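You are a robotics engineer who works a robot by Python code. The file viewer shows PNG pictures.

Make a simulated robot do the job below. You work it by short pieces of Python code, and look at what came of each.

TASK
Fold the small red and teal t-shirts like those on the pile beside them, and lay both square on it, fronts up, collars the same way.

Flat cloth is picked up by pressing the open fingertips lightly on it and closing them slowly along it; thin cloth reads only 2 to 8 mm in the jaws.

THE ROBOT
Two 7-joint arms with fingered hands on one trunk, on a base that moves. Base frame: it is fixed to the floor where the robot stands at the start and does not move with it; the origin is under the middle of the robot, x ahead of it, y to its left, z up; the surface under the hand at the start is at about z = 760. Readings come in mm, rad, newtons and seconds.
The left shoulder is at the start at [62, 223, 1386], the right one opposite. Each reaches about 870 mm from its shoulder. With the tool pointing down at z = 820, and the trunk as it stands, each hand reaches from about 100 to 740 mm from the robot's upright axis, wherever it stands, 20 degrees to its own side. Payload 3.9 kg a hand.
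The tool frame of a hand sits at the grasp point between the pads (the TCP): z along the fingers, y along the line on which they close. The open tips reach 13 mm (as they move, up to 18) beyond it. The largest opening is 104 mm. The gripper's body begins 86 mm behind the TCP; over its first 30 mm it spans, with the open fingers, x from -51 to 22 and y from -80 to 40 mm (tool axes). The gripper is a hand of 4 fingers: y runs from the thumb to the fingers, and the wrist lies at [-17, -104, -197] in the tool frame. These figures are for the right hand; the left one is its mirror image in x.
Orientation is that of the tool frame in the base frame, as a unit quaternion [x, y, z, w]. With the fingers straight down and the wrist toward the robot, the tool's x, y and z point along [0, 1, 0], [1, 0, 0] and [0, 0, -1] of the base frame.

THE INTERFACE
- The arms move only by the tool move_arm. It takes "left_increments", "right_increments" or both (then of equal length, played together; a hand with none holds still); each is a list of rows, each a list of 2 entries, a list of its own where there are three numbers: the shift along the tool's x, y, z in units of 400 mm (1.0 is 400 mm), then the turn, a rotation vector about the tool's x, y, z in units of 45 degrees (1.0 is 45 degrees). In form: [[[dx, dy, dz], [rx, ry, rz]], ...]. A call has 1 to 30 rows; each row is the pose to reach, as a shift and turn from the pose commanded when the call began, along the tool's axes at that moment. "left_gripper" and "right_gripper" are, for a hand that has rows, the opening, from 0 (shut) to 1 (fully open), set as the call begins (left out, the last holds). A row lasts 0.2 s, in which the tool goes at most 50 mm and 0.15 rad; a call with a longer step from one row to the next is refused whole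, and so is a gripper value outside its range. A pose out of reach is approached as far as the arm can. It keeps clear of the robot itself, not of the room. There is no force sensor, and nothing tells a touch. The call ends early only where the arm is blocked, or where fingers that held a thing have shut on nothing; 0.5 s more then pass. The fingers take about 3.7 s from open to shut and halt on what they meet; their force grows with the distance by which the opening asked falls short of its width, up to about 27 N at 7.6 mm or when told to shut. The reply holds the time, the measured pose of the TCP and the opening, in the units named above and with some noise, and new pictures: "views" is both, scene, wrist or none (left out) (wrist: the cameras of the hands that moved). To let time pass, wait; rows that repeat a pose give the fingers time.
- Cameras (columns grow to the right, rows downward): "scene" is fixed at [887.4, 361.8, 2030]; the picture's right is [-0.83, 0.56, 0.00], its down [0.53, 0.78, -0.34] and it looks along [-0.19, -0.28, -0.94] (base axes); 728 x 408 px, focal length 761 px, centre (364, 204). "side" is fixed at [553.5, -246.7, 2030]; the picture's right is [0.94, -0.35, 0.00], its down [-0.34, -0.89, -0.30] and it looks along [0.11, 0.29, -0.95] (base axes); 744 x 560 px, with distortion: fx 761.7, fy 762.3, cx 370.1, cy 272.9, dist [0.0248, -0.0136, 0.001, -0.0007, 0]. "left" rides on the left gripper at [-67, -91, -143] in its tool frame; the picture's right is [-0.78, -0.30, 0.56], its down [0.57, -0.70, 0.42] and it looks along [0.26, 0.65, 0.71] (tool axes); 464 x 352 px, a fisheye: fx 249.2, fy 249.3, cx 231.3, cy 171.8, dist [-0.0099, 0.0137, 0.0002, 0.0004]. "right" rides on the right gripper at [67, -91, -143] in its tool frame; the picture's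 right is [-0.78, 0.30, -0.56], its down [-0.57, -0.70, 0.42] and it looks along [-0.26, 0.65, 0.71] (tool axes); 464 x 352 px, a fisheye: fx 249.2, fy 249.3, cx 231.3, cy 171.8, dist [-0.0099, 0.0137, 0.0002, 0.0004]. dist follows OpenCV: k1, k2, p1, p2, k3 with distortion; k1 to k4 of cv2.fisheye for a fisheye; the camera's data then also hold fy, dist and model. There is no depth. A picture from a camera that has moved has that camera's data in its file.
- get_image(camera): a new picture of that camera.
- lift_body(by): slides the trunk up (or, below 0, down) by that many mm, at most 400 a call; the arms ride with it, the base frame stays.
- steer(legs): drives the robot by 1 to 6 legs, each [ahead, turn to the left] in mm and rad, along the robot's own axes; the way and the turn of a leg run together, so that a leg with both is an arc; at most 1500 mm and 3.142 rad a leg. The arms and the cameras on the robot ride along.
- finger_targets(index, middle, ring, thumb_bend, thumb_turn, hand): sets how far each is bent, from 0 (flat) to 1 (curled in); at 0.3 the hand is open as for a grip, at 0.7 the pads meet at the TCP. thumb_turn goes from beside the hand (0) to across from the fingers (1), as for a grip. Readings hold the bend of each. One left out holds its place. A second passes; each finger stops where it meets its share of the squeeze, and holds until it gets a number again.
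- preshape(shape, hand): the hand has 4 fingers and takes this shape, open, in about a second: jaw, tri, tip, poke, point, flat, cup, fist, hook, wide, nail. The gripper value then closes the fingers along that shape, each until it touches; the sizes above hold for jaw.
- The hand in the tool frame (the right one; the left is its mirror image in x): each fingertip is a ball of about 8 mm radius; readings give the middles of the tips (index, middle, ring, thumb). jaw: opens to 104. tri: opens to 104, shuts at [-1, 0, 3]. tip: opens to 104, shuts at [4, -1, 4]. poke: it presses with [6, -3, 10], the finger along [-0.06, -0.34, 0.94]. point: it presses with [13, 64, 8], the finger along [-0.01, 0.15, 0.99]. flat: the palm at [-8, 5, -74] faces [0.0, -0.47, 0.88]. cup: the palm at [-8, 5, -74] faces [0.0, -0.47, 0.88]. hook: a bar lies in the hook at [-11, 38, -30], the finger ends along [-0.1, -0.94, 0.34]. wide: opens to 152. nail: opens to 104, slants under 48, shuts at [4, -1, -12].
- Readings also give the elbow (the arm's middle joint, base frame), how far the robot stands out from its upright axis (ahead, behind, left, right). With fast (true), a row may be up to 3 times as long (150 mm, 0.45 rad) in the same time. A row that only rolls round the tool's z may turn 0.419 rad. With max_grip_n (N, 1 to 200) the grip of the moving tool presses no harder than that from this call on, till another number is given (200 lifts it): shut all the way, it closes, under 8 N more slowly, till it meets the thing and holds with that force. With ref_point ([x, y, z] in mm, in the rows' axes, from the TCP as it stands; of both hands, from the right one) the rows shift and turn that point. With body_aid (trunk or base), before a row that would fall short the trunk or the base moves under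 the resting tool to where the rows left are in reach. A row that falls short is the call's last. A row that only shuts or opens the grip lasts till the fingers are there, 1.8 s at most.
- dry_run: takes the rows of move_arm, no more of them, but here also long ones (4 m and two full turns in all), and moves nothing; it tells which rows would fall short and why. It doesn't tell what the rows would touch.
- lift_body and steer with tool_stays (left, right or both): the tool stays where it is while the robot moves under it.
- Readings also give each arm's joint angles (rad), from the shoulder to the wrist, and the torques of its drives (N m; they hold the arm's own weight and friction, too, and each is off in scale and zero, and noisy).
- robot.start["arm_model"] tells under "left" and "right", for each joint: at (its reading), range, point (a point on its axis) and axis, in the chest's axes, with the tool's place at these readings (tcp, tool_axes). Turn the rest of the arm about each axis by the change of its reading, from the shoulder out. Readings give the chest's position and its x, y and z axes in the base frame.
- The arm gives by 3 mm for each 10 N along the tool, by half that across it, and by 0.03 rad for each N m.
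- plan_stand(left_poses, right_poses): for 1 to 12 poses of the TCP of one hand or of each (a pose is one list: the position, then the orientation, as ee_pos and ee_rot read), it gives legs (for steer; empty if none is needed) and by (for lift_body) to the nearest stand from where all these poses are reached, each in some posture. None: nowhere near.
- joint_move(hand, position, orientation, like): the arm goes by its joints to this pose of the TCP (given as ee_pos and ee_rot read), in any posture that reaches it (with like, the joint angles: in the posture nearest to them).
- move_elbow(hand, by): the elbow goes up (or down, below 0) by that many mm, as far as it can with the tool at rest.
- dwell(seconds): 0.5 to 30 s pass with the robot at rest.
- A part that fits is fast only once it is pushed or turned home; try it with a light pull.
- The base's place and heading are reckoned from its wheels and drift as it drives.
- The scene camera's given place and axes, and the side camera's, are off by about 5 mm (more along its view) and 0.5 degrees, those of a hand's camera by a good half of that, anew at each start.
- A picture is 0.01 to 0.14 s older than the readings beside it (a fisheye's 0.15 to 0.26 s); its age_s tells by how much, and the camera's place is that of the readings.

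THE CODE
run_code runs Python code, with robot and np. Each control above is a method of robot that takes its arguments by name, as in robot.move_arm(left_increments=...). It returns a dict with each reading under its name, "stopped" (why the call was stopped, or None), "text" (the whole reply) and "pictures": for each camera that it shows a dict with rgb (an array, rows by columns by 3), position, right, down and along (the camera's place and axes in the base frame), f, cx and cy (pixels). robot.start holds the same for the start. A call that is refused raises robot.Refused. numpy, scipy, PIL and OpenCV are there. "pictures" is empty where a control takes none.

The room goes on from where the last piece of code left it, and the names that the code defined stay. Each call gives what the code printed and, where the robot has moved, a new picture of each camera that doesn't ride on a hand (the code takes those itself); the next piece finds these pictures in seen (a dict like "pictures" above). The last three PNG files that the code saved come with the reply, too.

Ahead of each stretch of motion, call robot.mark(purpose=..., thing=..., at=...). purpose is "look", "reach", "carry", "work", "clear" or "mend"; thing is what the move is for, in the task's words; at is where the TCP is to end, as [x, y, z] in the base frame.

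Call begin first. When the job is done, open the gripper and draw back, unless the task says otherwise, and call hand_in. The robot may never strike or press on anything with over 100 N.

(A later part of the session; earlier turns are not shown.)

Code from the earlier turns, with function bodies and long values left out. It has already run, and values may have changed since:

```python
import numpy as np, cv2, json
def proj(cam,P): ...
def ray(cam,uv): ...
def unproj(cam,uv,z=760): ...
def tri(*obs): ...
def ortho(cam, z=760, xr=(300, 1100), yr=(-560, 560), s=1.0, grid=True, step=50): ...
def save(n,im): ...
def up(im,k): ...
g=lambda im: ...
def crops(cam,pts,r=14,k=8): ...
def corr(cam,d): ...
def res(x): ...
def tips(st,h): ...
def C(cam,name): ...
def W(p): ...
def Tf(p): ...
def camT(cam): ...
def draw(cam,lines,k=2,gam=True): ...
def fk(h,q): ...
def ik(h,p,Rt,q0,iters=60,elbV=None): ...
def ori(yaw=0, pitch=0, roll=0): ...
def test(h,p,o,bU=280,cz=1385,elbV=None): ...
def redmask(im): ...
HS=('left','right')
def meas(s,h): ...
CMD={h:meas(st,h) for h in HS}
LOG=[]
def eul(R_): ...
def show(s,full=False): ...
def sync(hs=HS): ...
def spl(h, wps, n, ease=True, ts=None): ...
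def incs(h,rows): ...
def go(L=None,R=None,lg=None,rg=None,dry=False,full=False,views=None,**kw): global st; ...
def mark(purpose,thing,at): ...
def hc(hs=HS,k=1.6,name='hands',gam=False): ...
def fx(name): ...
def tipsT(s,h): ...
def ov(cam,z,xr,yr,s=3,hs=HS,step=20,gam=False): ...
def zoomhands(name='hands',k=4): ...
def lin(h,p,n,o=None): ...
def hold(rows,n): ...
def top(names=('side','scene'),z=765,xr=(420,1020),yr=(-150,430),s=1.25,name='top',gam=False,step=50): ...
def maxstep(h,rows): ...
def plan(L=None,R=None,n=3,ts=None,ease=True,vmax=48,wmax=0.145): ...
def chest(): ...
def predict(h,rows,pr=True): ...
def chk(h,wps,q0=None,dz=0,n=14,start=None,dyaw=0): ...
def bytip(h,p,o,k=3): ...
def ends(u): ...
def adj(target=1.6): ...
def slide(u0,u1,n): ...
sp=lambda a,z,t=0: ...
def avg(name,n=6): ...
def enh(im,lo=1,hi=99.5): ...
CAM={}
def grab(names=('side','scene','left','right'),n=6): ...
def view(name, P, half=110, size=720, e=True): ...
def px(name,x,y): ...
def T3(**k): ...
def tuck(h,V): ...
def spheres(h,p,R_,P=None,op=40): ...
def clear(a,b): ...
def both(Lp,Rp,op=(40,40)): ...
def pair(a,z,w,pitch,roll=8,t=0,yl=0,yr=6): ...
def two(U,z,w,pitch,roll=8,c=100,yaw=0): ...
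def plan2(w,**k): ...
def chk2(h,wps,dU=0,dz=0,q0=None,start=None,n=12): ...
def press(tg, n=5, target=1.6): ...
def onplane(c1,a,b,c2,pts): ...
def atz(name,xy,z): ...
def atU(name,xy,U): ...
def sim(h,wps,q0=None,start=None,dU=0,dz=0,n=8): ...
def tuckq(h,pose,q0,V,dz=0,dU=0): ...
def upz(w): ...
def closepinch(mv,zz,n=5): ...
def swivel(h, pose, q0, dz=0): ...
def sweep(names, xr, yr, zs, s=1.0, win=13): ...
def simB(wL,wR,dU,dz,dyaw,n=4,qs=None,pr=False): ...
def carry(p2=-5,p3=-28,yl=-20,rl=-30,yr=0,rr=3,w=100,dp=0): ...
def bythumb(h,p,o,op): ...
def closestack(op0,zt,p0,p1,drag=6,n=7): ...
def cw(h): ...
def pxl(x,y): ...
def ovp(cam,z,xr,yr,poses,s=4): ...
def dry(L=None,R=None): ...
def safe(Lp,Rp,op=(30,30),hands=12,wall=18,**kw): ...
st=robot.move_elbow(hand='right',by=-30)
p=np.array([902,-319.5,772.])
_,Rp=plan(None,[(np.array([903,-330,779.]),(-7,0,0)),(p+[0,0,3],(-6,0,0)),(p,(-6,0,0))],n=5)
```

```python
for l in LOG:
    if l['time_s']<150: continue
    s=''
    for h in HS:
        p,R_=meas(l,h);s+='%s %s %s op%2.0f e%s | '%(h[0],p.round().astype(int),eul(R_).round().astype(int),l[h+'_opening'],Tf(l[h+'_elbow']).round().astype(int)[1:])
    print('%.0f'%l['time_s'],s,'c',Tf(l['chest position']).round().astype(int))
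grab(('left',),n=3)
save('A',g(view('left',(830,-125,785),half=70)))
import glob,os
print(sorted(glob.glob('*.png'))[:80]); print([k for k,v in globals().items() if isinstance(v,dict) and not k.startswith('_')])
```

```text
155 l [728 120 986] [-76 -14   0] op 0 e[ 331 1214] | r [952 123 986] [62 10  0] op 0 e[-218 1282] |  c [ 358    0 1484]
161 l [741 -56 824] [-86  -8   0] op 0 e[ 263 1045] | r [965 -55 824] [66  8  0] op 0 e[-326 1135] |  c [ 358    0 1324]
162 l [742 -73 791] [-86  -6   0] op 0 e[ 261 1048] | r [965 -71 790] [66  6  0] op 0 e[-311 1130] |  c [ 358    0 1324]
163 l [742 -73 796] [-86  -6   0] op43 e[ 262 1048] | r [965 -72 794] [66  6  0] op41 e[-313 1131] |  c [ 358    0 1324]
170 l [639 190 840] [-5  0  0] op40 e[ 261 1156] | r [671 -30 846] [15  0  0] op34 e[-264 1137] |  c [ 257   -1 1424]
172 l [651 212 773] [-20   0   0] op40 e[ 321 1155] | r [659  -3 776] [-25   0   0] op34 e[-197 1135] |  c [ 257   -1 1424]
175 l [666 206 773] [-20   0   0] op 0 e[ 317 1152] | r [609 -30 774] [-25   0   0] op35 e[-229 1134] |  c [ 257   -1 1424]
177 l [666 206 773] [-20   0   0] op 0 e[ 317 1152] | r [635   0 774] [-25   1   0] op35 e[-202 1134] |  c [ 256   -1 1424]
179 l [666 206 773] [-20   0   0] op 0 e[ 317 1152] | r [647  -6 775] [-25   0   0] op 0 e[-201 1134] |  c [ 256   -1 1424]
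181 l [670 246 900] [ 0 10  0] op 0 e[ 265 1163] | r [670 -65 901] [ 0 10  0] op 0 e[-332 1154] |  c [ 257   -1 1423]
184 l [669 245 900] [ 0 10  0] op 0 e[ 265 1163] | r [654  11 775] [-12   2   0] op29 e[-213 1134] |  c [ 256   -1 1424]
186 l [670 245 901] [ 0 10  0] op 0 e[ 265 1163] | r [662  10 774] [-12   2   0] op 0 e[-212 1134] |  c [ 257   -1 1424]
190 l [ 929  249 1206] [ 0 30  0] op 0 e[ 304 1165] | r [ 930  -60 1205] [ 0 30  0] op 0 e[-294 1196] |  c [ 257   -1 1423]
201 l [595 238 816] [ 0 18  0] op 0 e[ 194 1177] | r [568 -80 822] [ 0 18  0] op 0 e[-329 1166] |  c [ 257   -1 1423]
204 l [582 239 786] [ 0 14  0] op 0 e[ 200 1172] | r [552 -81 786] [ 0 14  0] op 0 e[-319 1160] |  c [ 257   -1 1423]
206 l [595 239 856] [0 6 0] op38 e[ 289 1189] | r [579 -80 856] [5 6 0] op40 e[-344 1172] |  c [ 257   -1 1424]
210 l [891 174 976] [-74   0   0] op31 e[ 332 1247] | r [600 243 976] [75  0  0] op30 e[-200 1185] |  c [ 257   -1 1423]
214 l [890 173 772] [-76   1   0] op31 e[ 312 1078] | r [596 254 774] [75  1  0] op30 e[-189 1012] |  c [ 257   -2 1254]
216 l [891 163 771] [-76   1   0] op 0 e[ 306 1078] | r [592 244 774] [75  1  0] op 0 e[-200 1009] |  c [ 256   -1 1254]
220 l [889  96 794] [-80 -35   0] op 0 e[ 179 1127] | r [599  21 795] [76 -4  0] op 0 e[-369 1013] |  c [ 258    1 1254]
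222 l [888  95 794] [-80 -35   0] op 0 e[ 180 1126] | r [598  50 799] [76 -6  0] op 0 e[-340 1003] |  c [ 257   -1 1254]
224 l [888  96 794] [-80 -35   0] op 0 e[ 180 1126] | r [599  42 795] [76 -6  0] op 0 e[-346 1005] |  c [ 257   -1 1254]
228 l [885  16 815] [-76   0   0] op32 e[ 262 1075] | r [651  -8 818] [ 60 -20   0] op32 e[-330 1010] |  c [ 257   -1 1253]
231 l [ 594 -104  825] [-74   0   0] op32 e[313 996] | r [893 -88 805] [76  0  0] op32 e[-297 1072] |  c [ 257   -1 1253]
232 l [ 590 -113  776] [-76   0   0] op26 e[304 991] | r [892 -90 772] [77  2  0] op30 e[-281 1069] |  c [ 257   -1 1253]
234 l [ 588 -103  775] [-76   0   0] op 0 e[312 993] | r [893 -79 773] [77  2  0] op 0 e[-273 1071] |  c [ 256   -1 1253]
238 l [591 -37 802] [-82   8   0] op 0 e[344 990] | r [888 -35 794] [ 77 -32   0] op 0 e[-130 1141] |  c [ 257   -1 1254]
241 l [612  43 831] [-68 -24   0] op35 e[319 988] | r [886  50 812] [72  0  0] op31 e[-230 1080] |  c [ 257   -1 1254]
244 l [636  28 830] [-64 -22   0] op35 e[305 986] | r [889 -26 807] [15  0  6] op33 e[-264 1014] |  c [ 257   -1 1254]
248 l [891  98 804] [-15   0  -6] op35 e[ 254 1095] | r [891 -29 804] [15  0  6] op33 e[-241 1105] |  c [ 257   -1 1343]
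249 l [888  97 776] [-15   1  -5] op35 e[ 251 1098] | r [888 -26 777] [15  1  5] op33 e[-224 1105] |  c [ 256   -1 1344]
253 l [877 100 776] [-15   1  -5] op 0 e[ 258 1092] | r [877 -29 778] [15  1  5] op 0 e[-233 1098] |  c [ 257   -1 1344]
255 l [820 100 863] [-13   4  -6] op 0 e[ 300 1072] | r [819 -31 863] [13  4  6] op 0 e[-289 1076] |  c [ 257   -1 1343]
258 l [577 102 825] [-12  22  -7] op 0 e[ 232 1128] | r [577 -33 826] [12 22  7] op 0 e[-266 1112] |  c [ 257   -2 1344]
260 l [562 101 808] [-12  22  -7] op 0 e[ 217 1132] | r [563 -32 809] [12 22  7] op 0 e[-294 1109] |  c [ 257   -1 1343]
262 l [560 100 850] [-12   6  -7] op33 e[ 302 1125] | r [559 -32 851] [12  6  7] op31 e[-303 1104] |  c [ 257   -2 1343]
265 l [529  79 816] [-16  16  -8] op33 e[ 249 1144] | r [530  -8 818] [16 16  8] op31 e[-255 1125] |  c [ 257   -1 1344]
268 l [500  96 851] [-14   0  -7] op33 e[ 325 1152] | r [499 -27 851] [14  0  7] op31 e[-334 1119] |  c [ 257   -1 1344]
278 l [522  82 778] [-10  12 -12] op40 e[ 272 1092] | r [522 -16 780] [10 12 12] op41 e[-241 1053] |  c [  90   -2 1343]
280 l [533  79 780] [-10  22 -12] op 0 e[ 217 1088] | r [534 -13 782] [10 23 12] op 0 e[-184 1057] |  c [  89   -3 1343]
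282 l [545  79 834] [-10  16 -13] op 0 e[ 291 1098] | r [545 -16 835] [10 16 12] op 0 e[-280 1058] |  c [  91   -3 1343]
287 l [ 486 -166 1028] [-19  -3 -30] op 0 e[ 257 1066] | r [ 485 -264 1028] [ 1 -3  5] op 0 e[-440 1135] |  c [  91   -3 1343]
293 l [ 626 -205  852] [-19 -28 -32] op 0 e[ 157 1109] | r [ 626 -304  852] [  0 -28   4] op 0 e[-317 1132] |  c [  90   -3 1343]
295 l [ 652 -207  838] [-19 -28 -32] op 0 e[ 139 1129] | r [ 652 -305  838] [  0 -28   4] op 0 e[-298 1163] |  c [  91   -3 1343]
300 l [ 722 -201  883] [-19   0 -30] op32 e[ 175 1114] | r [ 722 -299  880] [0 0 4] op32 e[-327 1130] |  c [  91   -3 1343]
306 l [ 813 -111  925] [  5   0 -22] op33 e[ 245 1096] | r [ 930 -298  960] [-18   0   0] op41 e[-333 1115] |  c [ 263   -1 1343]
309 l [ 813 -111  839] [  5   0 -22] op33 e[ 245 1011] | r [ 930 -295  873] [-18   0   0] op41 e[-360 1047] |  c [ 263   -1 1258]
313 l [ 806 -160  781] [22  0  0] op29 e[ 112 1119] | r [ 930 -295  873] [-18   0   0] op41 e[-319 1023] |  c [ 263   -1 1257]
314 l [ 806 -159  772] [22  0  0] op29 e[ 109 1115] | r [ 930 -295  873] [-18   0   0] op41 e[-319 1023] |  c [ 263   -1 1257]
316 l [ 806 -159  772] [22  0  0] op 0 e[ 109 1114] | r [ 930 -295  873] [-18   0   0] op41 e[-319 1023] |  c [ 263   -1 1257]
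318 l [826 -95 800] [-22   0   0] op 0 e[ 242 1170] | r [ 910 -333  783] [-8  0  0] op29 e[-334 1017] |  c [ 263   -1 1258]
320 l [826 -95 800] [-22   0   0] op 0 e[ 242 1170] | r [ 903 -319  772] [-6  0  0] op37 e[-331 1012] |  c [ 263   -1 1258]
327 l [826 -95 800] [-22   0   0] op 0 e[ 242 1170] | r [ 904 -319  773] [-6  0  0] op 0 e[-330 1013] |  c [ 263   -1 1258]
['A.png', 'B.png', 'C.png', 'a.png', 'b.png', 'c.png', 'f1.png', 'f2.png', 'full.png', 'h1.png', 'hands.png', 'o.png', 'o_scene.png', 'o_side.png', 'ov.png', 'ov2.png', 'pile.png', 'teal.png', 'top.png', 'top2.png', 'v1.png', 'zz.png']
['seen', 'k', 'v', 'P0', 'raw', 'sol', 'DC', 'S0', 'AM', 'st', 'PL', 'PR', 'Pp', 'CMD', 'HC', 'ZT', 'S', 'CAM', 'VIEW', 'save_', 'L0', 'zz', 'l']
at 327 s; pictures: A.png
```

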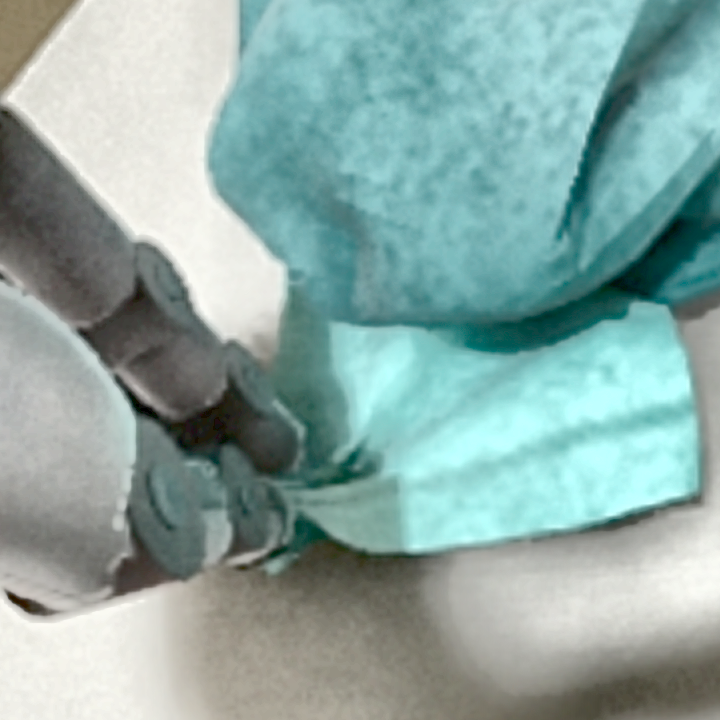

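```python
qL=np.array(st['left_joint angles']);qR=np.array(st['right_joint angles'])
def swz(h,dz_):
    # posture after move_elbow by dz_
    pose=np.r_[CMD[h][0],eul(CMD[h][1])];c,A=chest();q=np.array(st[h+'_joint angles'])
    return swivel(h,pose,q,dz_)
```

```text
at 327 s; pictures: none, as the robot has not moved
```

```python
resL=swivel('left',CMD['left'],qL)
for E,q in resL[::3]: print(E.round(),q.round(2))
wL=[((900,-30,830),(-20,3,0)),((950,60,900),(-15,10,0)),((950,190,1050),(-5,20,0)),((950,320,1190),(0,30,0)),((790,320,990),(0,25,0)),((640,320,850),(0,18,0)),((590,320,786),(0,14,0))]
wR=[((935,-315,815),(-6,3,0)),((955,-280,900),(-5,10,0)),((950,-205,1050),(-3,20,0)),((950,-120,1190),(0,30,0)),((790,-120,990),(0,25,0)),((640,-120,850),(0,18,0)),((590,-120,786),(0,14,0))]
for zt in (1030,1000):
    q0=min(resL,key=lambda r:abs(r[0][2]-zt))[1]
    for dz in (0,80,160):
        E,mx,qs=sim('left',wL,q0=q0,dz=dz,start=np.r_[CMD['left'][0],eul(CMD['left'][1])]);print('L',zt,dz,E,mx,qs[3])
for dz in (0,80,160):
    E,mx,qs=sim('right',wR,dz=dz,start=np.r_[CMD['right'][0],eul(CMD['right'][1])]);print('R',dz,E,mx,qs[3])
```

```text
[ 630.  135. 1281.] [ 1.75  0.08 -2.53  1.38  0.42 -0.39  2.5 ]
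[ 634.  150. 1272.] [ 1.7   0.13 -2.46  1.39  0.47 -0.44  2.36]
[ 637.  166. 1262.] [ 1.64  0.18 -2.38  1.4   0.49 -0.49  2.23]
[ 638.  183. 1248.] [ 1.58  0.23 -2.29  1.41  0.51 -0.54  2.11]
[ 638.  199. 1233.] [ 1.51  0.27 -2.2   1.41  0.52 -0.59  1.99]
[ 636.  214. 1216.] [ 1.43  0.31 -2.1   1.41  0.51 -0.64  1.87]
[ 631.  227. 1197.] [ 1.35  0.34 -2.    1.41  0.5  -0.69  1.76]
[ 624.  238. 1177.] [ 1.27  0.36 -1.9   1.41  0.48 -0.74  1.66]
[ 616.  247. 1156.] [ 1.18  0.37 -1.79  1.41  0.45 -0.79  1.55]
[ 605.  253. 1135.] [ 1.09  0.37 -1.69  1.4   0.42 -0.83  1.45]
[ 593.  256. 1114.] [ 1.    0.36 -1.58  1.39  0.38 -0.87  1.35]
[ 579.  256. 1094.] [ 0.92  0.34 -1.47  1.38  0.34 -0.91  1.25]
[ 563.  253. 1075.] [ 0.83  0.31 -1.37  1.37  0.29 -0.94  1.15]
[ 547.  247. 1057.] [ 0.75  0.27 -1.26  1.36  0.24 -0.97  1.06]
[ 530.  238. 1040.] [ 0.67  0.22 -1.16  1.34  0.18 -0.99  0.96]
[ 513.  226. 1027.] [ 0.6   0.16 -1.06  1.33  0.12 -1.    0.86]
[ 496.  212. 1015.] [ 0.53  0.09 -0.97  1.31  0.05 -1.01  0.76]
[ 480.  195. 1007.] [ 0.47  0.02 -0.87  1.29 -0.01 -1.02  0.67]
[ 464.  177. 1002.] [ 0.41 -0.06 -0.78  1.27 -0.08 -1.02  0.57]
[450. 157. 999.] [ 0.36 -0.14 -0.68  1.26 -0.16 -1.01  0.48]
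[ 437.  136. 1000.] [ 0.32 -0.23 -0.59  1.24 -0.23 -1.    0.39]
L 1030 0 [259, 316, 402, 460, 472, 447, 380] 0 [ 0.53  1.07 -0.29  1.93  0.55 -0.99  0.73]
L 1030 80 [230, 298, 402, 469, 475, 442, 361] 0 [ 0.43  1.12 -0.44  1.9   0.38 -0.79  0.92]
L 1030 160 [137, 250, 375, 452, 453, 394, 298] 0 [ 0.33  1.   -0.48  1.8   0.18 -0.67  0.96]
L 1000 0 [161, 199, 245, 299, 297, 250, 216] 0 [ 0.6   0.32  0.15  1.88  0.23 -1.31  0.09]
L 1000 80 [160, 207, 265, 324, 322, 284, 264] 0 [ 0.4   0.39  0.04  1.87  0.25 -1.09  0.19]
L 1000 160 [123, 166, 215, 279, 275, 253, 262] 7 [ 0.31  0.21  0.1   1.79  0.17 -0.93  0.03]
R 0 [331, 330, 328, 311, 320, 335, 335] 0 [ 0.69  0.33 -0.36  1.88 -0.04 -1.38  0.62]
R 80 [307, 311, 311, 298, 293, 294, 280] 0 [ 0.51  0.26 -0.38  1.85 -0.17 -1.2   0.62]
R 160 [270, 68, 77, -10, 136, 127, 103] 1970 [ 2.87 -0.37 -1.66  0.06  2.71 -1.98 -2.97]
at 327 s; pictures: none, as the robot has not moved
```

```python
mark('carry','teal t-shirt, lift by the cuffs',[950,100,960])
st=robot.move_elbow(hand='left',by=-160);show(st)
Lp,Rp=plan([(np.array([900,-35,825.]),(-20,3,0)),(np.array([950,45,890.]),(-15,10,0)),(np.array([955,115,975.]),(-10,15,0))],
           [(np.array([935,-316,812.]),(-6,3,0)),(np.array([955,-285,890.]),(-5,10,0)),(np.array([955,-245,975.]),(-4,15,0))],n=12)
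if safe(Lp,Rp,op=(2,2)):
    hc()
```

```text
t 328.9 stopped None chest z 1258.2
left [825.8 -94.9 800.7] [-22.    0.4  -0.3] d [-0.2  0.1  0.7] open 0.0 elb [ 489.  208. 1012.] bend [0.69, 0.7, 0.72, 0.7, 1.0]
right [ 904.  -318.7  772.6] [-6.1 -0.1 -0.1] d [0.  1.1 1.1] open 0.0 elb [ 453. -330. 1013.] bend [0.7, 0.71, 0.72, 0.7, 1.0]
left 12 rows; max err 0.0 0.00 outer elbow [ 513.  320. 1048.] outer wrist [ 809.  158. 1138.] end q [ 0.55  0.45 -0.57  1.64  0.21 -1.05  0.62]
right 12 rows; max err 0.0 0.00 outer elbow [ 456. -330. 1014.] outer wrist [ 802. -325.  972.] end q [ 0.39  0.43 -0.27  1.67  0.1  -1.11  0.54]
hands 106 (row 0) left wall 69 right wall 39 lowest body z 793
DRY: every row is in reach
t 332.1 stopped None chest z 1257.3
left [954.3 115.1 975.2] [-9.8 14.8 -0. ] d [-0.7  0.1  0.2] open 0.0 elb [ 519.  339. 1062.] bend [0.69, 0.7, 0.72, 0.7, 1.0]
right [ 955.3 -244.5  975.3] [-4.  15.  -0.1] d [0.3 0.5 0.3] open 0.0 elb [ 482. -322. 1024.] bend [0.7, 0.71, 0.72, 0.7, 1.0]
at 332 s; pictures: scene, side, hands.png
```

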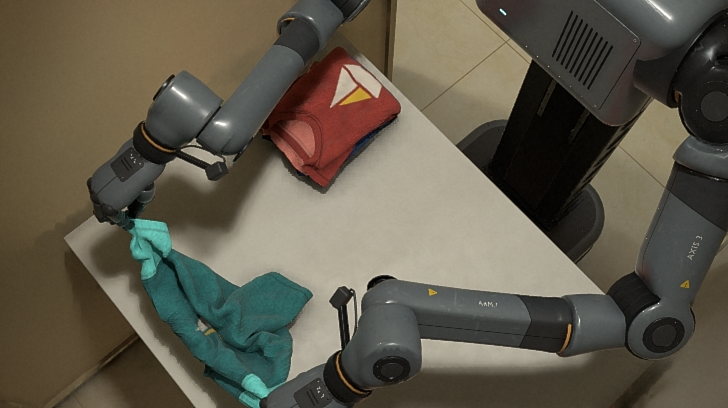

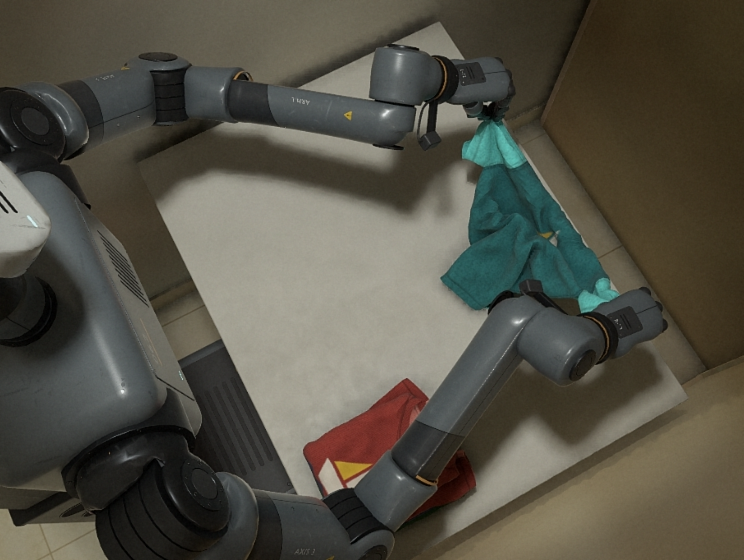

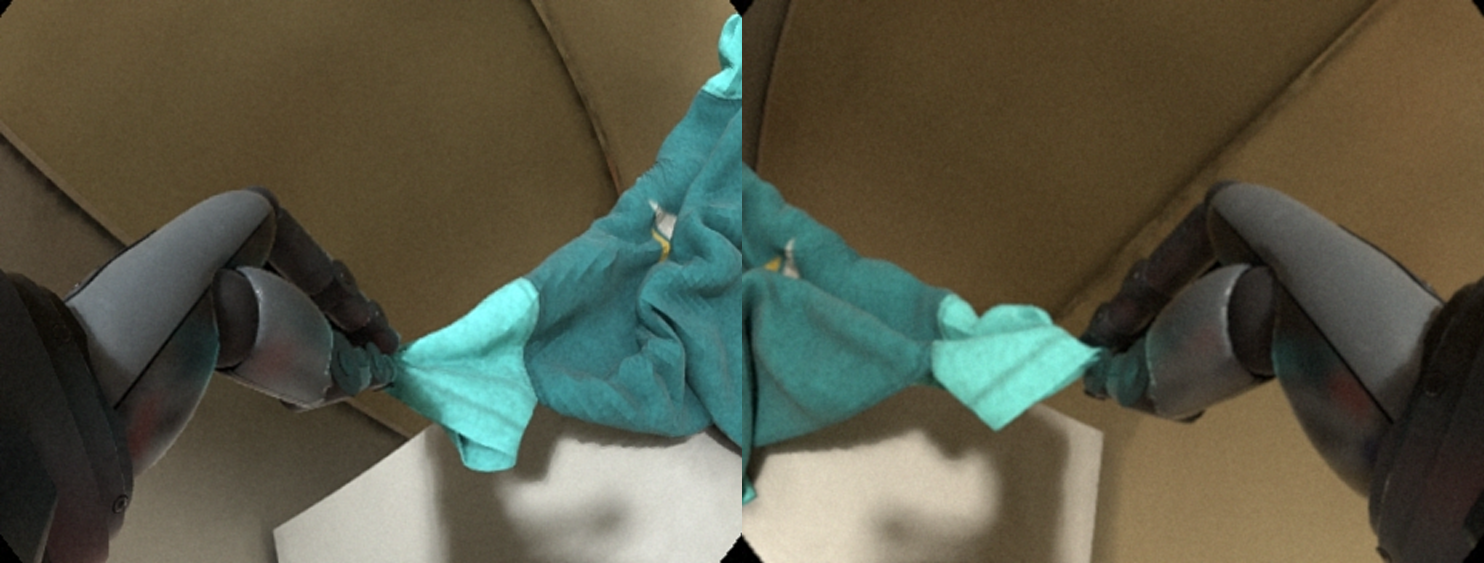

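```python
qL=np.array(st['left_joint angles'])
resL=swivel('left',CMD['left'],qL)
wL=[((950,220,1090),(-3,22,0)),((950,320,1200),(0,30,0)),((790,320,990),(0,25,0)),((640,320,850),(0,18,0)),((590,320,786),(0,14,0))]
for E,q in resL[::2]:
    if E[2]<1070 and E[1]>150:
        Es,mx,qs=sim('left',wL,q0=q);print(E.round(),Es,mx,qs[1])
```

```text
[ 522.  345. 1069.] [404, 445, 455, 426, 362] 0 [ 0.54  0.97 -0.21  1.92  0.54 -1.07  0.64]
[ 517.  332. 1057.] [388, 428, 436, 405, 345] 0 [ 0.53  0.88 -0.15  1.92  0.51 -1.12  0.56]
[ 513.  318. 1046.] [370, 411, 416, 384, 329] 0 [ 0.53  0.78 -0.1   1.91  0.47 -1.16  0.48]
[ 508.  302. 1036.] [352, 392, 395, 361, 312] 0 [ 0.54  0.7  -0.05  1.91  0.43 -1.2   0.41]
[ 504.  286. 1028.] [332, 373, 374, 338, 293] 0 [ 0.55  0.61 -0.01  1.9   0.39 -1.24  0.34]
[ 500.  268. 1021.] [312, 353, 353, 314, 274] 0 [ 0.57  0.53  0.04  1.89  0.35 -1.27  0.27]
[ 496.  251. 1016.] [292, 333, 332, 290, 253] 0 [ 0.58  0.45  0.08  1.89  0.31 -1.3   0.21]
[ 493.  232. 1012.] [271, 313, 312, 265, 230] 0 [ 0.6   0.38  0.13  1.88  0.27 -1.32  0.14]
[ 490.  214. 1011.] [251, 294, 291, 240, 206] 0 [ 0.63  0.3   0.17  1.87  0.22 -1.34  0.08]
[ 488.  195. 1010.] [230, 275, 271, 216, 182] 0 [ 0.65  0.24  0.22  1.87  0.18 -1.36  0.01]
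[ 486.  177. 1012.] [210, 256, 252, 191, 156] 0 [ 0.68  0.17  0.26  1.86  0.14 -1.37 -0.05]
[ 484.  159. 1015.] [191, 239, 233, 168, 129] 0 [ 0.71  0.11  0.3   1.86  0.1  -1.38 -0.1 ]
at 332 s; pictures: none, as the robot has not moved
```

```python
mark('carry','teal t-shirt, hang it out',[950,305,1200])
st=robot.move_elbow(hand='left',by=-47);show(st)
Lp,Rp=plan([(np.array([952,205,1100.]),(-4,23,0)),(np.array([950,300,1200.]),(0,30,0))],
           [(np.array([952,-190,1100.]),(-2,23,0)),(np.array([950,-120,1200.]),(0,30,0))],n=12)
if safe(Lp,Rp,op=(2,2)):
    hc()
```

```text
t 333.7 stopped None chest z 1256.9
left [954.3 115.7 974.3] [-9.7 14.9 -0.1] d [-0.7  0.7 -0.7] open 0.0 elb [ 499.  271. 1021.] bend [0.69, 0.7, 0.72, 0.7, 1.0]
right [ 955.4 -244.5  975.4] [-4.  15.  -0.1] d [0.4 0.5 0.4] open 0.0 elb [ 482. -322. 1023.] bend [0.7, 0.71, 0.72, 0.7, 1.0]
left 12 rows; max err 0.0 0.00 outer elbow [ 520.  346. 1067.] outer wrist [ 761.  317. 1318.] end q [ 0.58  0.51  0.    1.91  0.31 -1.28  0.31]
right 12 rows; max err 0.0 0.00 outer elbow [ 483. -323. 1023.] outer wrist [ 801. -249. 1144.] end q [ 0.72  0.34 -0.35  1.88 -0.03 -1.4   0.62]
hands 194 (row 0) left wall 43 right wall 46 lowest body z 956
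DRY: every row is in reach
t 336.7 stopped None chest z 1257.1
left [ 948.9  301.1 1199.4] [ 0.2 30.  -0.1] d [-1.1  1.1 -0.6] open 0.0 elb [ 519.  345. 1066.] bend [0.69, 0.7, 0.72, 0.7, 1.0]
right [ 950.3 -119.1 1200.8] [-0.1 30.  -0.2] d [0.3 0.9 0.8] open 0.0 elb [ 562. -278. 1072.] bend [0.7, 0.71, 0.72, 0.7, 1.0]
at 337 s; pictures: scene, side, hands.png
```

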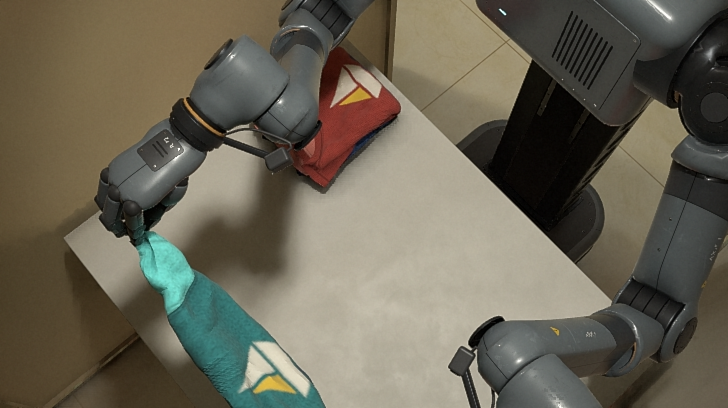

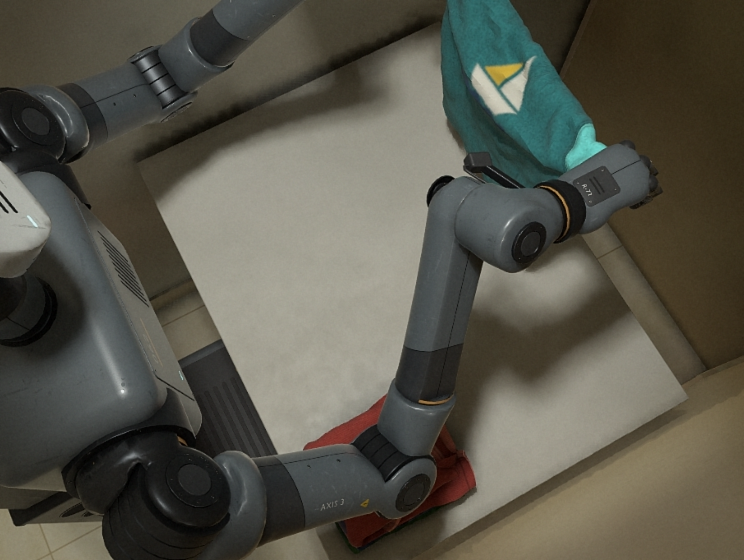

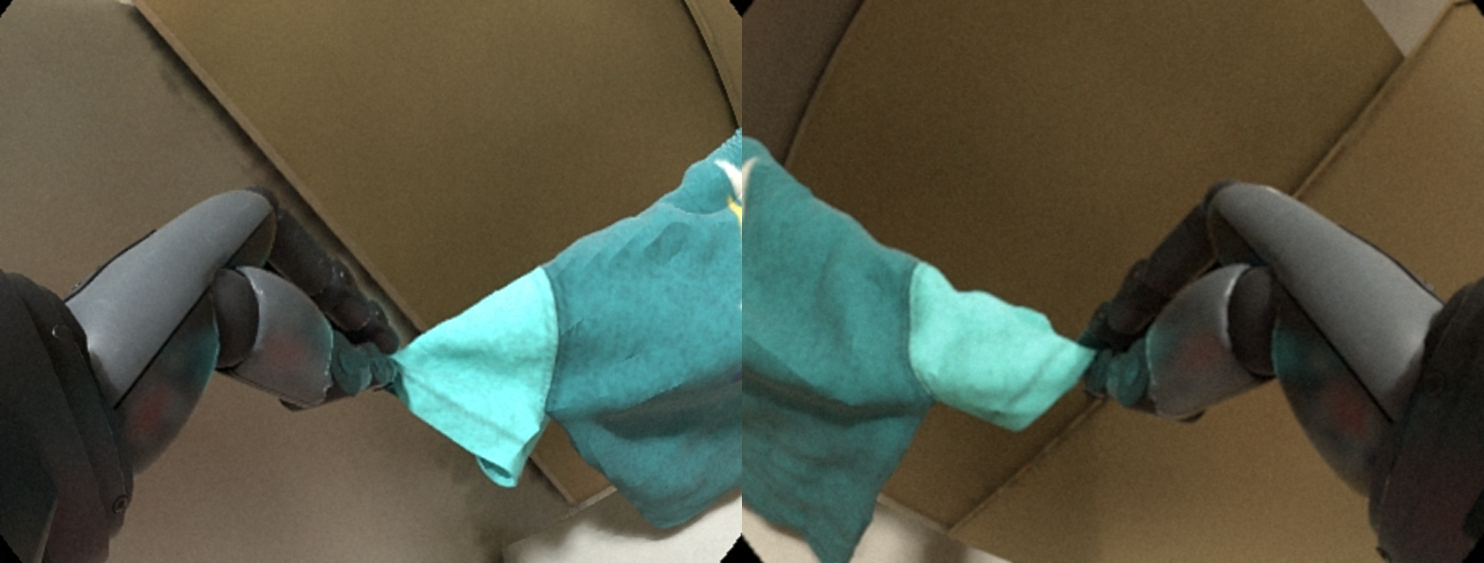

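```python
grab(n=4)
P=(950,90,1080)
a=view('side',P,half=230);b=view('scene',P,half=230)
save('A',np.hstack([g(a),g(b)]))
save('B',np.hstack([g(up(CAM['left']['rgb'],1.9)),g(up(CAM['right']['rgb'],1.9))]))
```

```text
at 337 s; pictures: A.png, B.png
```

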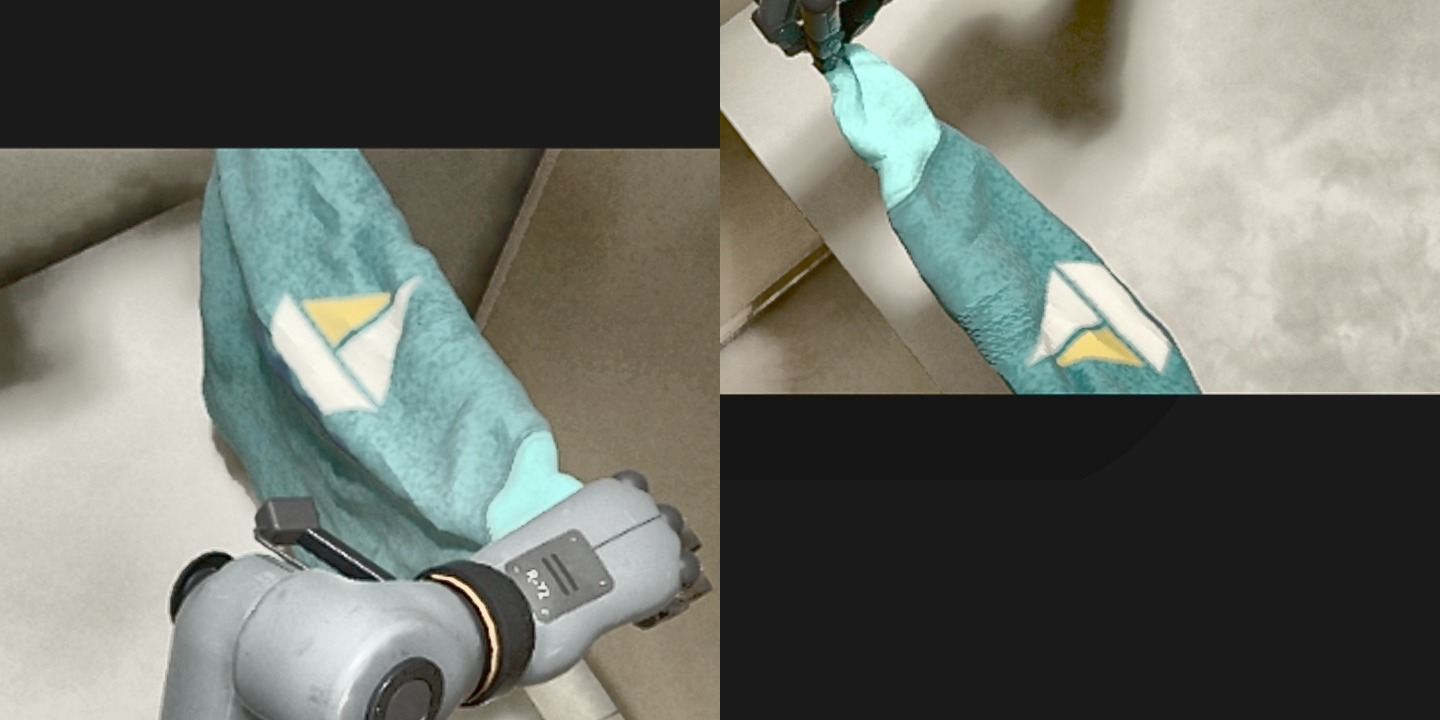

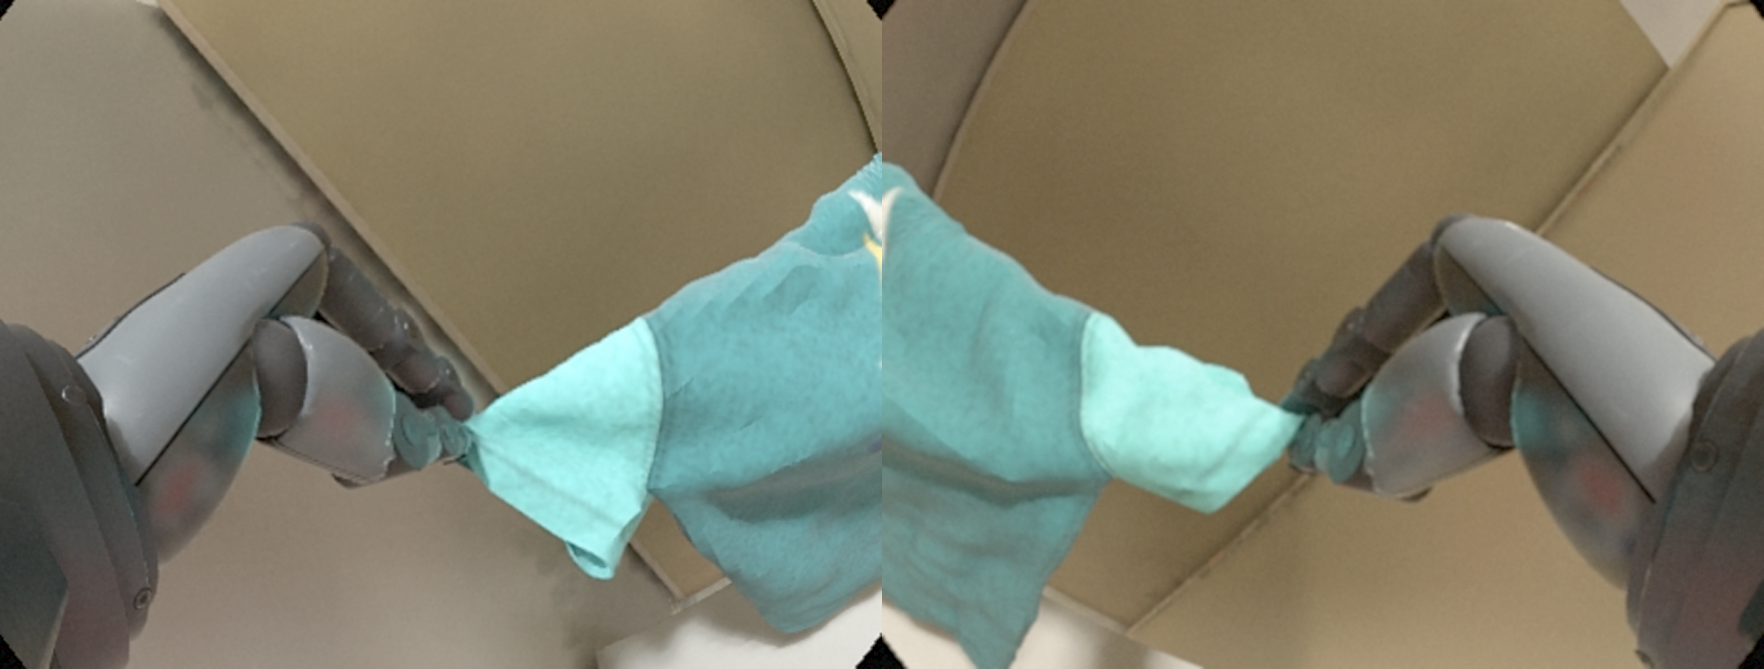

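```python
print('top',T3(side=(420,278),scene=(1030,362)))
print('hull L',T3(side=(288,293),scene=(1165,372)))
print('hull R',T3(side=(375,408),scene=(1055,263)))
print('armpit R',T3(side=(492,542),scene=(941,123)))
print('sh R',T3(side=(545,432),scene=(888,208)))
print('armpit R2',tri(px('side',492,542),(CAM['right'],((1112-882)/1.9,473/1.9))))
print('sh R2',tri(px('scene',888,208),(CAM['right'],((1092-882)/1.9,314/1.9))))
for nm,uv in (('left',(790/1.9,633/1.9)),('right',((990-882)/1.9,665/1.9))):
    o,d=ray(CAM[nm],uv)
    print(nm,[ (o+d*(z-o[2])/d[2]).round() for z in (850,800,765)])
print('hem side',[atz('side',(205,400),z) for z in (850,800,765)])
```

```text
top (array([ 970.411,   85.181, 1159.367]), array([0.5, 0.5]))
hull L (array([ 917.159,  133.785, 1117.573]), array([1.7, 1.7]))
hull R (array([ 924.119,   42.167, 1118.494]), array([0.6, 0.6]))
armpit R (array([ 925.308,  -66.85 , 1140.84 ]), array([1.9, 1.9]))
sh R (array([ 976.273,  -34.55 , 1168.411]), array([1.5, 1.5]))
armpit R2 (array([ 928.909,  -66.171, 1139.3  ]), [1.5387146929324456, 1.5387146929327213])
sh R2 (array([ 974.916,  -28.367, 1170.298]), [6.59073290542909, 6.590732905429003])
left [array([939., 224., 850.]), array([955., 223., 800.]), array([967., 222., 765.])]
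right [array([923., -66., 850.]), array([937., -68., 800.]), array([947., -69., 765.])]
hem side [array([935., 215., 850.]), array([953., 238., 800.]), array([965., 253., 765.])]
at 337 s; pictures: none, as the robot has not moved
```

```python
qL=np.array(st['left_joint angles'])
resL=swivel('left',CMD['left'],qL)
wL=[((975,342,1150),(0,30,4)),((930,342,1075),(0,30,6)),((810,342,960),(0,28,8)),((680,342,850),(0,25,10)),((605,342,812),(0,25,10)),((575,342,795),(0,25,10))]
wR=[((975,-118,1150),(0,30,-4)),((930,-118,1075),(0,30,-8)),((810,-118,960),(0,28,-14)),((680,-116,850),(0,25,-20)),((605,-114,812),(0,25,-22)),((575,-114,800),(0,25,-22))]
for E,q in resL[::2]:
    if E[2]<1075 and E[1]>230:
        Es,mx,qs=sim('left',wL,q0=q);print(E.round(),Es,mx,qs[-1])
print(sim('right',wR))
for dz in (0,60,120):
    print(dz,simB([(tuple(CMD['left'][0]),(0,30,0))]+wL,[(tuple(CMD['right'][0]),(0,30,0))]+wR,0,dz,0))
# side flap at centre 112
qs0={h:np.array([l for l in LOG if abs(l['time_s']-214)<1][0][h+'_joint angles']) for h in HS}
for C in (35,80,112):
  for dy in (0,8):
    wl=[((890,C+138,772),(-76,1,0)),((890,C+100,830),(-78,-18,0)),((889,C+60,795),(-80,-35,0))]
    wr=[((596,C+219,774),(75,1,0)),((597,C+110,860),(75,0,0)),((599,C+7,795),(76,-5,0))]
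    print(C,dy,simB(wl,wr,-5,0,dy,qs=qs0))
```

```text
[ 518.  354. 1070.] [360, 360, 353, 321, 263, 234] 0 [-0.96  0.13 -0.11  2.1  -0.24 -0.07  0.2 ]
[ 523.  335. 1063.] [342, 342, 333, 301, 250, 228] 0 [-0.96  0.12 -0.11  2.12 -0.14 -0.09  0.09]
[ 529.  315. 1058.] [324, 323, 313, 280, 235, 222] 0 [-0.96  0.11 -0.11  2.14 -0.04 -0.11 -0.02]
[ 534.  295. 1055.] [305, 304, 292, 258, 220, 214] 0 [-0.96  0.1  -0.11  2.16  0.07 -0.13 -0.14]
[ 539.  275. 1053.] [287, 285, 270, 235, 204, 208] 0 [-0.96  0.07 -0.09  2.18  0.18 -0.16 -0.27]
[ 544.  255. 1053.] [268, 266, 249, 211, 192, 200] 0 [-0.96  0.05 -0.08  2.2   0.3  -0.19 -0.4 ]
[ 548.  235. 1055.] [249, 247, 228, 188, 177, 189] 0 [-0.96  0.   -0.05  2.22  0.43 -0.23 -0.56]
([279, 290, 315, 333, 341, 345], 0, [array([ 0.69,  0.33, -0.43,  1.76, -0.13, -1.28,  0.67]), array([ 0.48,  0.34, -0.54,  1.86, -0.32, -1.25,  0.75]), array([ 0.09,  0.4 , -0.75,  2.01, -0.68, -1.25,  0.93]), array([-0.2 ,  0.47, -0.97,  1.96, -1.05, -1.27,  1.21]), array([-0.33,  0.52, -1.08,  1.91, -1.23, -1.32,  1.37]), array([-0.37,  0.54, -1.12,  1.89, -1.29, -1.33,  1.45])])
0 {'err': 0, 'hands': 202, 'wl': 38, 'wr': 28, 'torso': -50, 'q4': np.float64(2.18), 'q4min': np.float64(1.76)}
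60 {'err': 0, 'hands': 202, 'wl': 45, 'wr': 51, 'torso': -37, 'q4': np.float64(2.01), 'q4min': np.float64(1.66)}
120 {'err': 0, 'hands': 202, 'wl': 55, 'wr': 74, 'torso': -22, 'q4': np.float64(1.87), 'q4min': np.float64(1.4)}
35 0 {'err': 0, 'hands': 85, 'wl': 76, 'wr': -2, 'torso': 39, 'q4': np.float64(2.07), 'q4min': np.float64(0.59)}
35 8 {'err': 1960, 'hands': 76, 'wl': 122, 'wr': -8, 'torso': 54, 'q4': np.float64(2.15), 'q4min': np.float64(0.06)}
80 0 {'err': 0, 'hands': 63, 'wl': 61, 'wr': 37, 'torso': 30, 'q4': np.float64(1.98), 'q4min': np.float64(0.75)}
80 8 {'err': 20, 'hands': 65, 'wl': 77, 'wr': 32, 'torso': 35, 'q4': np.float64(2.06), 'q4min': np.float64(0.34)}
112 0 {'err': 0, 'hands': 49, 'wl': 45, 'wr': 67, 'torso': 26, 'q4': np.float64(1.9), 'q4min': np.float64(0.76)}
112 8 {'err': 1987, 'hands': 51, 'wl': 45, 'wr': 61, 'torso': 32, 'q4': np.float64(1.99), 'q4min': np.float64(0.06)}
at 337 s; pictures: none, as the robot has not moved
```

```python
wL=[((985,342,1150),(0,30,4)),((945,342,1075),(0,30,6)),((830,342,960),(0,26,8)),((700,342,850),(0,22,10)),((630,342,812),(0,20,10)),((600,342,795),(0,20,10))]
wR=[((985,-118,1150),(0,30,-4)),((945,-118,1075),(0,30,-8)),((830,-118,960),(0,26,-14)),((700,-116,850),(0,22,-20)),((630,-114,812),(0,20,-22)),((600,-114,800),(0,20,-22))]
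for dz in (90,120,160):
    print(dz,simB([(tuple(CMD['left'][0]),(0,30,0))]+wL,[(tuple(CMD['right'][0]),(0,30,0))]+wR,0,dz,0,pr=dz==120))
```

```text
90 {'err': 0, 'hands': 202, 'wl': 51, 'wr': 65, 'torso': -36, 'q4': np.float64(1.89), 'q4min': np.float64(1.57)}
left [ 950.  300. 1200.    0.   30.    0.] [ 0.35  0.41 -0.05  1.87  0.19 -1.01  0.29] elb [ 462.  331. 1139.] wr [ 761.  317. 1318.]
left [ 985.  342. 1150.    0.   30.    4.] [ 0.38  0.43 -0.05  1.64  0.17 -0.83  0.24] elb [ 471.  333. 1144.] wr [ 796.  345. 1269.]
left [ 945.  342. 1075.    0.   30.    6.] [ 0.19  0.35 -0.06  1.67  0.03 -0.69  0.26] elb [ 418.  317. 1115.] wr [ 756.  338. 1194.]
left [830. 342. 960.   0.  26.   8.] [-0.18  0.24 -0.08  1.77 -0.13 -0.51  0.25] elb [ 305.  289. 1095.] wr [ 650.  331. 1091.]
left [700. 342. 850.   0.  22.  10.] [-0.49  0.1  -0.07  1.72 -0.26 -0.22  0.2 ] elb [ 215.  241. 1110.] wr [530. 324. 993.]
left [630. 342. 812.   0.  20.  10.] [-0.63  0.07 -0.07  1.69 -0.28 -0.08  0.18] elb [ 177.  226. 1127.] wr [465. 324. 961.]
left [600. 342. 795.   0.  20.  10.] [-0.68  0.05 -0.06  1.65 -0.28  0.    0.16] elb [ 165.  218. 1134.] wr [435. 324. 944.]
right [ 950. -120. 1200.    0.   30.    0.] [ 0.48  0.33 -0.44  1.83 -0.18 -1.14  0.71] elb [ 503. -288. 1144.] wr [ 761. -137. 1318.]
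right [ 985. -118. 1150.    0.   30.   -4.] [ 0.51  0.29 -0.49  1.6  -0.29 -1.01  0.79] elb [ 511. -276. 1147.] wr [ 796. -121. 1269.]
right [ 945. -118. 1075.    0.   30.   -8.] [ 0.35  0.28 -0.57  1.6  -0.52 -0.95  0.92] elb [ 465. -277. 1120.] wr [ 756. -107. 1193.]
right [ 830. -118.  960.    0.   26.  -14.] [ 0.04  0.28 -0.71  1.64 -0.85 -0.96  1.11] elb [ 370. -285. 1095.] wr [ 651.  -87. 1089.]
right [ 700. -116.  850.    0.   22.  -20.] [-0.19  0.3  -0.86  1.52 -1.17 -1.02  1.4 ] elb [ 296. -288. 1096.] wr [532. -65. 987.]
right [ 630. -114.  812.    0.   20.  -22.] [-0.29  0.32 -0.94  1.46 -1.28 -1.08  1.52] elb [ 265. -289. 1102.] wr [467. -56. 953.]
right [ 600. -114.  800.    0.   20.  -22.] [-0.33  0.33 -0.97  1.44 -1.33 -1.1   1.6 ] elb [ 253. -292. 1106.] wr [437. -56. 941.]
120 {'err': 0, 'hands': 202, 'wl': 56, 'wr': 77, 'torso': -20, 'q4': np.float64(1.87), 'q4min': np.float64(1.44)}
160 {'err': 0, 'hands': 202, 'wl': 58, 'wr': 80, 'torso': -11, 'q4': np.float64(1.82), 'q4min': np.float64(1.25)}
at 337 s; pictures: none, as the robot has not moved
```

```python
mark('carry','teal t-shirt, stretch it out',[980,342,1160])
st=robot.lift_body(by=150,tool_stays='both');sync();show(st)
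Lp,Rp=plan([(np.array([980,342,1160.]),(0,32,4))],[(np.array([980,-118,1160.]),(0,32,-4))],n=7)
if safe(Lp,Rp,op=(2,2),full=True):
    grab(n=3)
    P=(970,110,1080)
    save('A',np.hstack([g(view('side',P,half=230)),g(view('scene',P,half=230))]))
    save('B',np.hstack([g(up(CAM['left']['rgb'],1.6)),g(up(CAM['right']['rgb'],1.6))]))
```

```text
t 340.1 stopped None chest z 1404.8
left [ 949.4  300.7 1197.8] [ 0.4 30.  -0.1] d [0. 0. 0.] open 0.0 elb [ 449.  327. 1159.] bend [0.69, 0.7, 0.72, 0.7, 1.0]
right [ 949.8 -119.3 1199.5] [ 0.  30.1 -0.1] d [0. 0. 0.] open 0.0 elb [ 491. -290. 1165.] bend [0.7, 0.71, 0.72, 0.7, 1.0]
left 7 rows; max err 0.0 0.00 outer elbow [ 456.  329. 1163.] outer wrist [ 787.  345. 1272.] end q [ 0.33  0.4  -0.05  1.64  0.13 -0.75  0.25]
right 7 rows; max err 0.0 0.00 outer elbow [ 491. -290. 1165.] outer wrist [ 762. -135. 1315.] end q [ 0.46  0.29 -0.51  1.6  -0.38 -0.94  0.85]
hands 238 (row 0) left wall 58 right wall 79 lowest body z 1093
DRY: every row is in reach
t 342.2 stopped None chest z 1404.8
left [ 979.8  342.3 1161.4] [-0.4 32.2  3.7] d [-0.2  0.3  1.4] open 0.0 elb [ 456.  331. 1164.] bend [0.69, 0.7, 0.72, 0.7, 1.0]
   tips [[-7.4, 3.7, 3.6], [10.8, 3.5, 6.0], [28.8, -0.5, 1.0], [1.6, -7.2, 2.7]] tq [14.37, 6.4, 4.58, 8.17, -1.18, 0.97, 0.06] q [0.325, 0.41, -0.051, 1.641, 0.148, -0.745, 0.244]
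right [ 980.1 -117.5 1161.1] [ 0.1 32.1 -3.7] d [0.1 0.5 1.1] open 0.0 elb [ 497. -277. 1165.] bend [0.7, 0.71, 0.72, 0.7, 1.0]
   tips [[7.2, 2.8, 4.1], [-10.7, 4.5, 4.7], [-28.8, 1.5, 0.3], [-2.4, -9.0, 3.1]] tq [11.05, 2.05, 6.71, 8.03, -1.62, 0.68, -0.02] q [0.461, 0.284, -0.499, 1.597, -0.372, -0.937, 0.838]
Traceback (most recent call last):
  File "code180", line 6, in <module>
    grab(n=3)
    ~~~~^^^^^
  File "code43", line 11, in grab
    for c in names: CAM[c]=avg(c,n)
                           ~~~^^^^^
  File "code43", line 6, in avg
    return camT(C(c,name)) if name in('side','scene') else camT(c)
                ~^^^^^^^^
TypeError: 'int' object is not callable
at 343 s; pictures: scene, side
```

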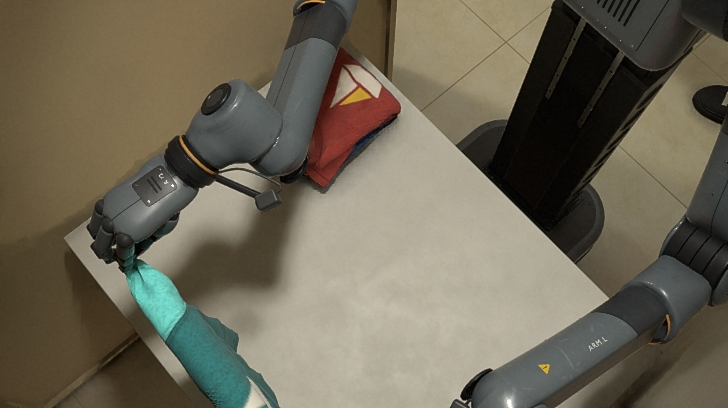

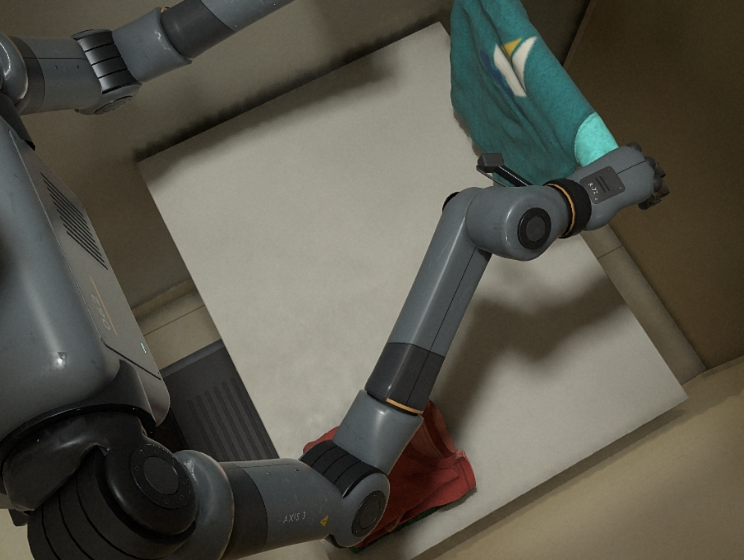

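```python
import linecache,re,ast
src={}
for k_ in list(linecache.cache):
    if re.fullmatch(r'code\d+',k_):
        t=''.join(linecache.getlines(k_))
        try: tr=ast.parse(t)
        except: continue
        for nd in tr.body:
            if isinstance(nd,ast.FunctionDef): src.setdefault(nd.name,[]).append((int(k_[4:]),ast.get_source_segment(t,nd)))
bad=[n for n in src if not callable(globals().get(n))]
print(bad)
for n in bad: print(sorted(src[n])[-1])
print(list(src))
```

```text
['C']
(6, 'def C(cam,name): return corr(cam,DC[name])')
['proj', 'ray', 'unproj', 'tri', 'ortho', 'save', 'up', 'crops', 'corr', 'res', 'tips', 'C', 'W', 'Tf', 'camT', 'draw', 'fk', 'ik', 'ori', 'test', 'redmask', 'meas', 'eul', 'show', 'sync', 'spl', 'incs', 'go', 'mark', 'hc', 'fx', 'tipsT', 'ov', 'zoomhands', 'lin', 'hold', 'top', 'maxstep', 'plan', 'chest', 'predict', 'chk', 'bytip', 'ends', 'adj', 'slide', 'avg', 'enh', 'grab', 'view', 'px', 'T3', 'tuck', 'spheres', 'clear', 'both', 'pair', 'two', 'plan2', 'chk2', 'press', 'onplane', 'atz', 'atU', 'sim', 'tuckq', 'upz', 'closepinch', 'swivel', 'sweep', 'simB', 'carry', 'bythumb', 'closestack', 'cw', 'pxl', 'ovp', 'dry', 'safe', 'swz']
at 343 s; pictures: none, as the robot has not moved
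```

```python
exec(sorted(src['C'])[-1][1])
grab(n=3)
P=(970,110,1060)
save('A',np.hstack([g(view('side',P,half=230)),g(view('scene',P,half=230))]))
save('B',np.hstack([g(up(CAM['left']['rgb'],1.6)),g(up(CAM['right']['rgb'],1.6))]))
```

```text
at 343 s; pictures: A.png, B.png
```

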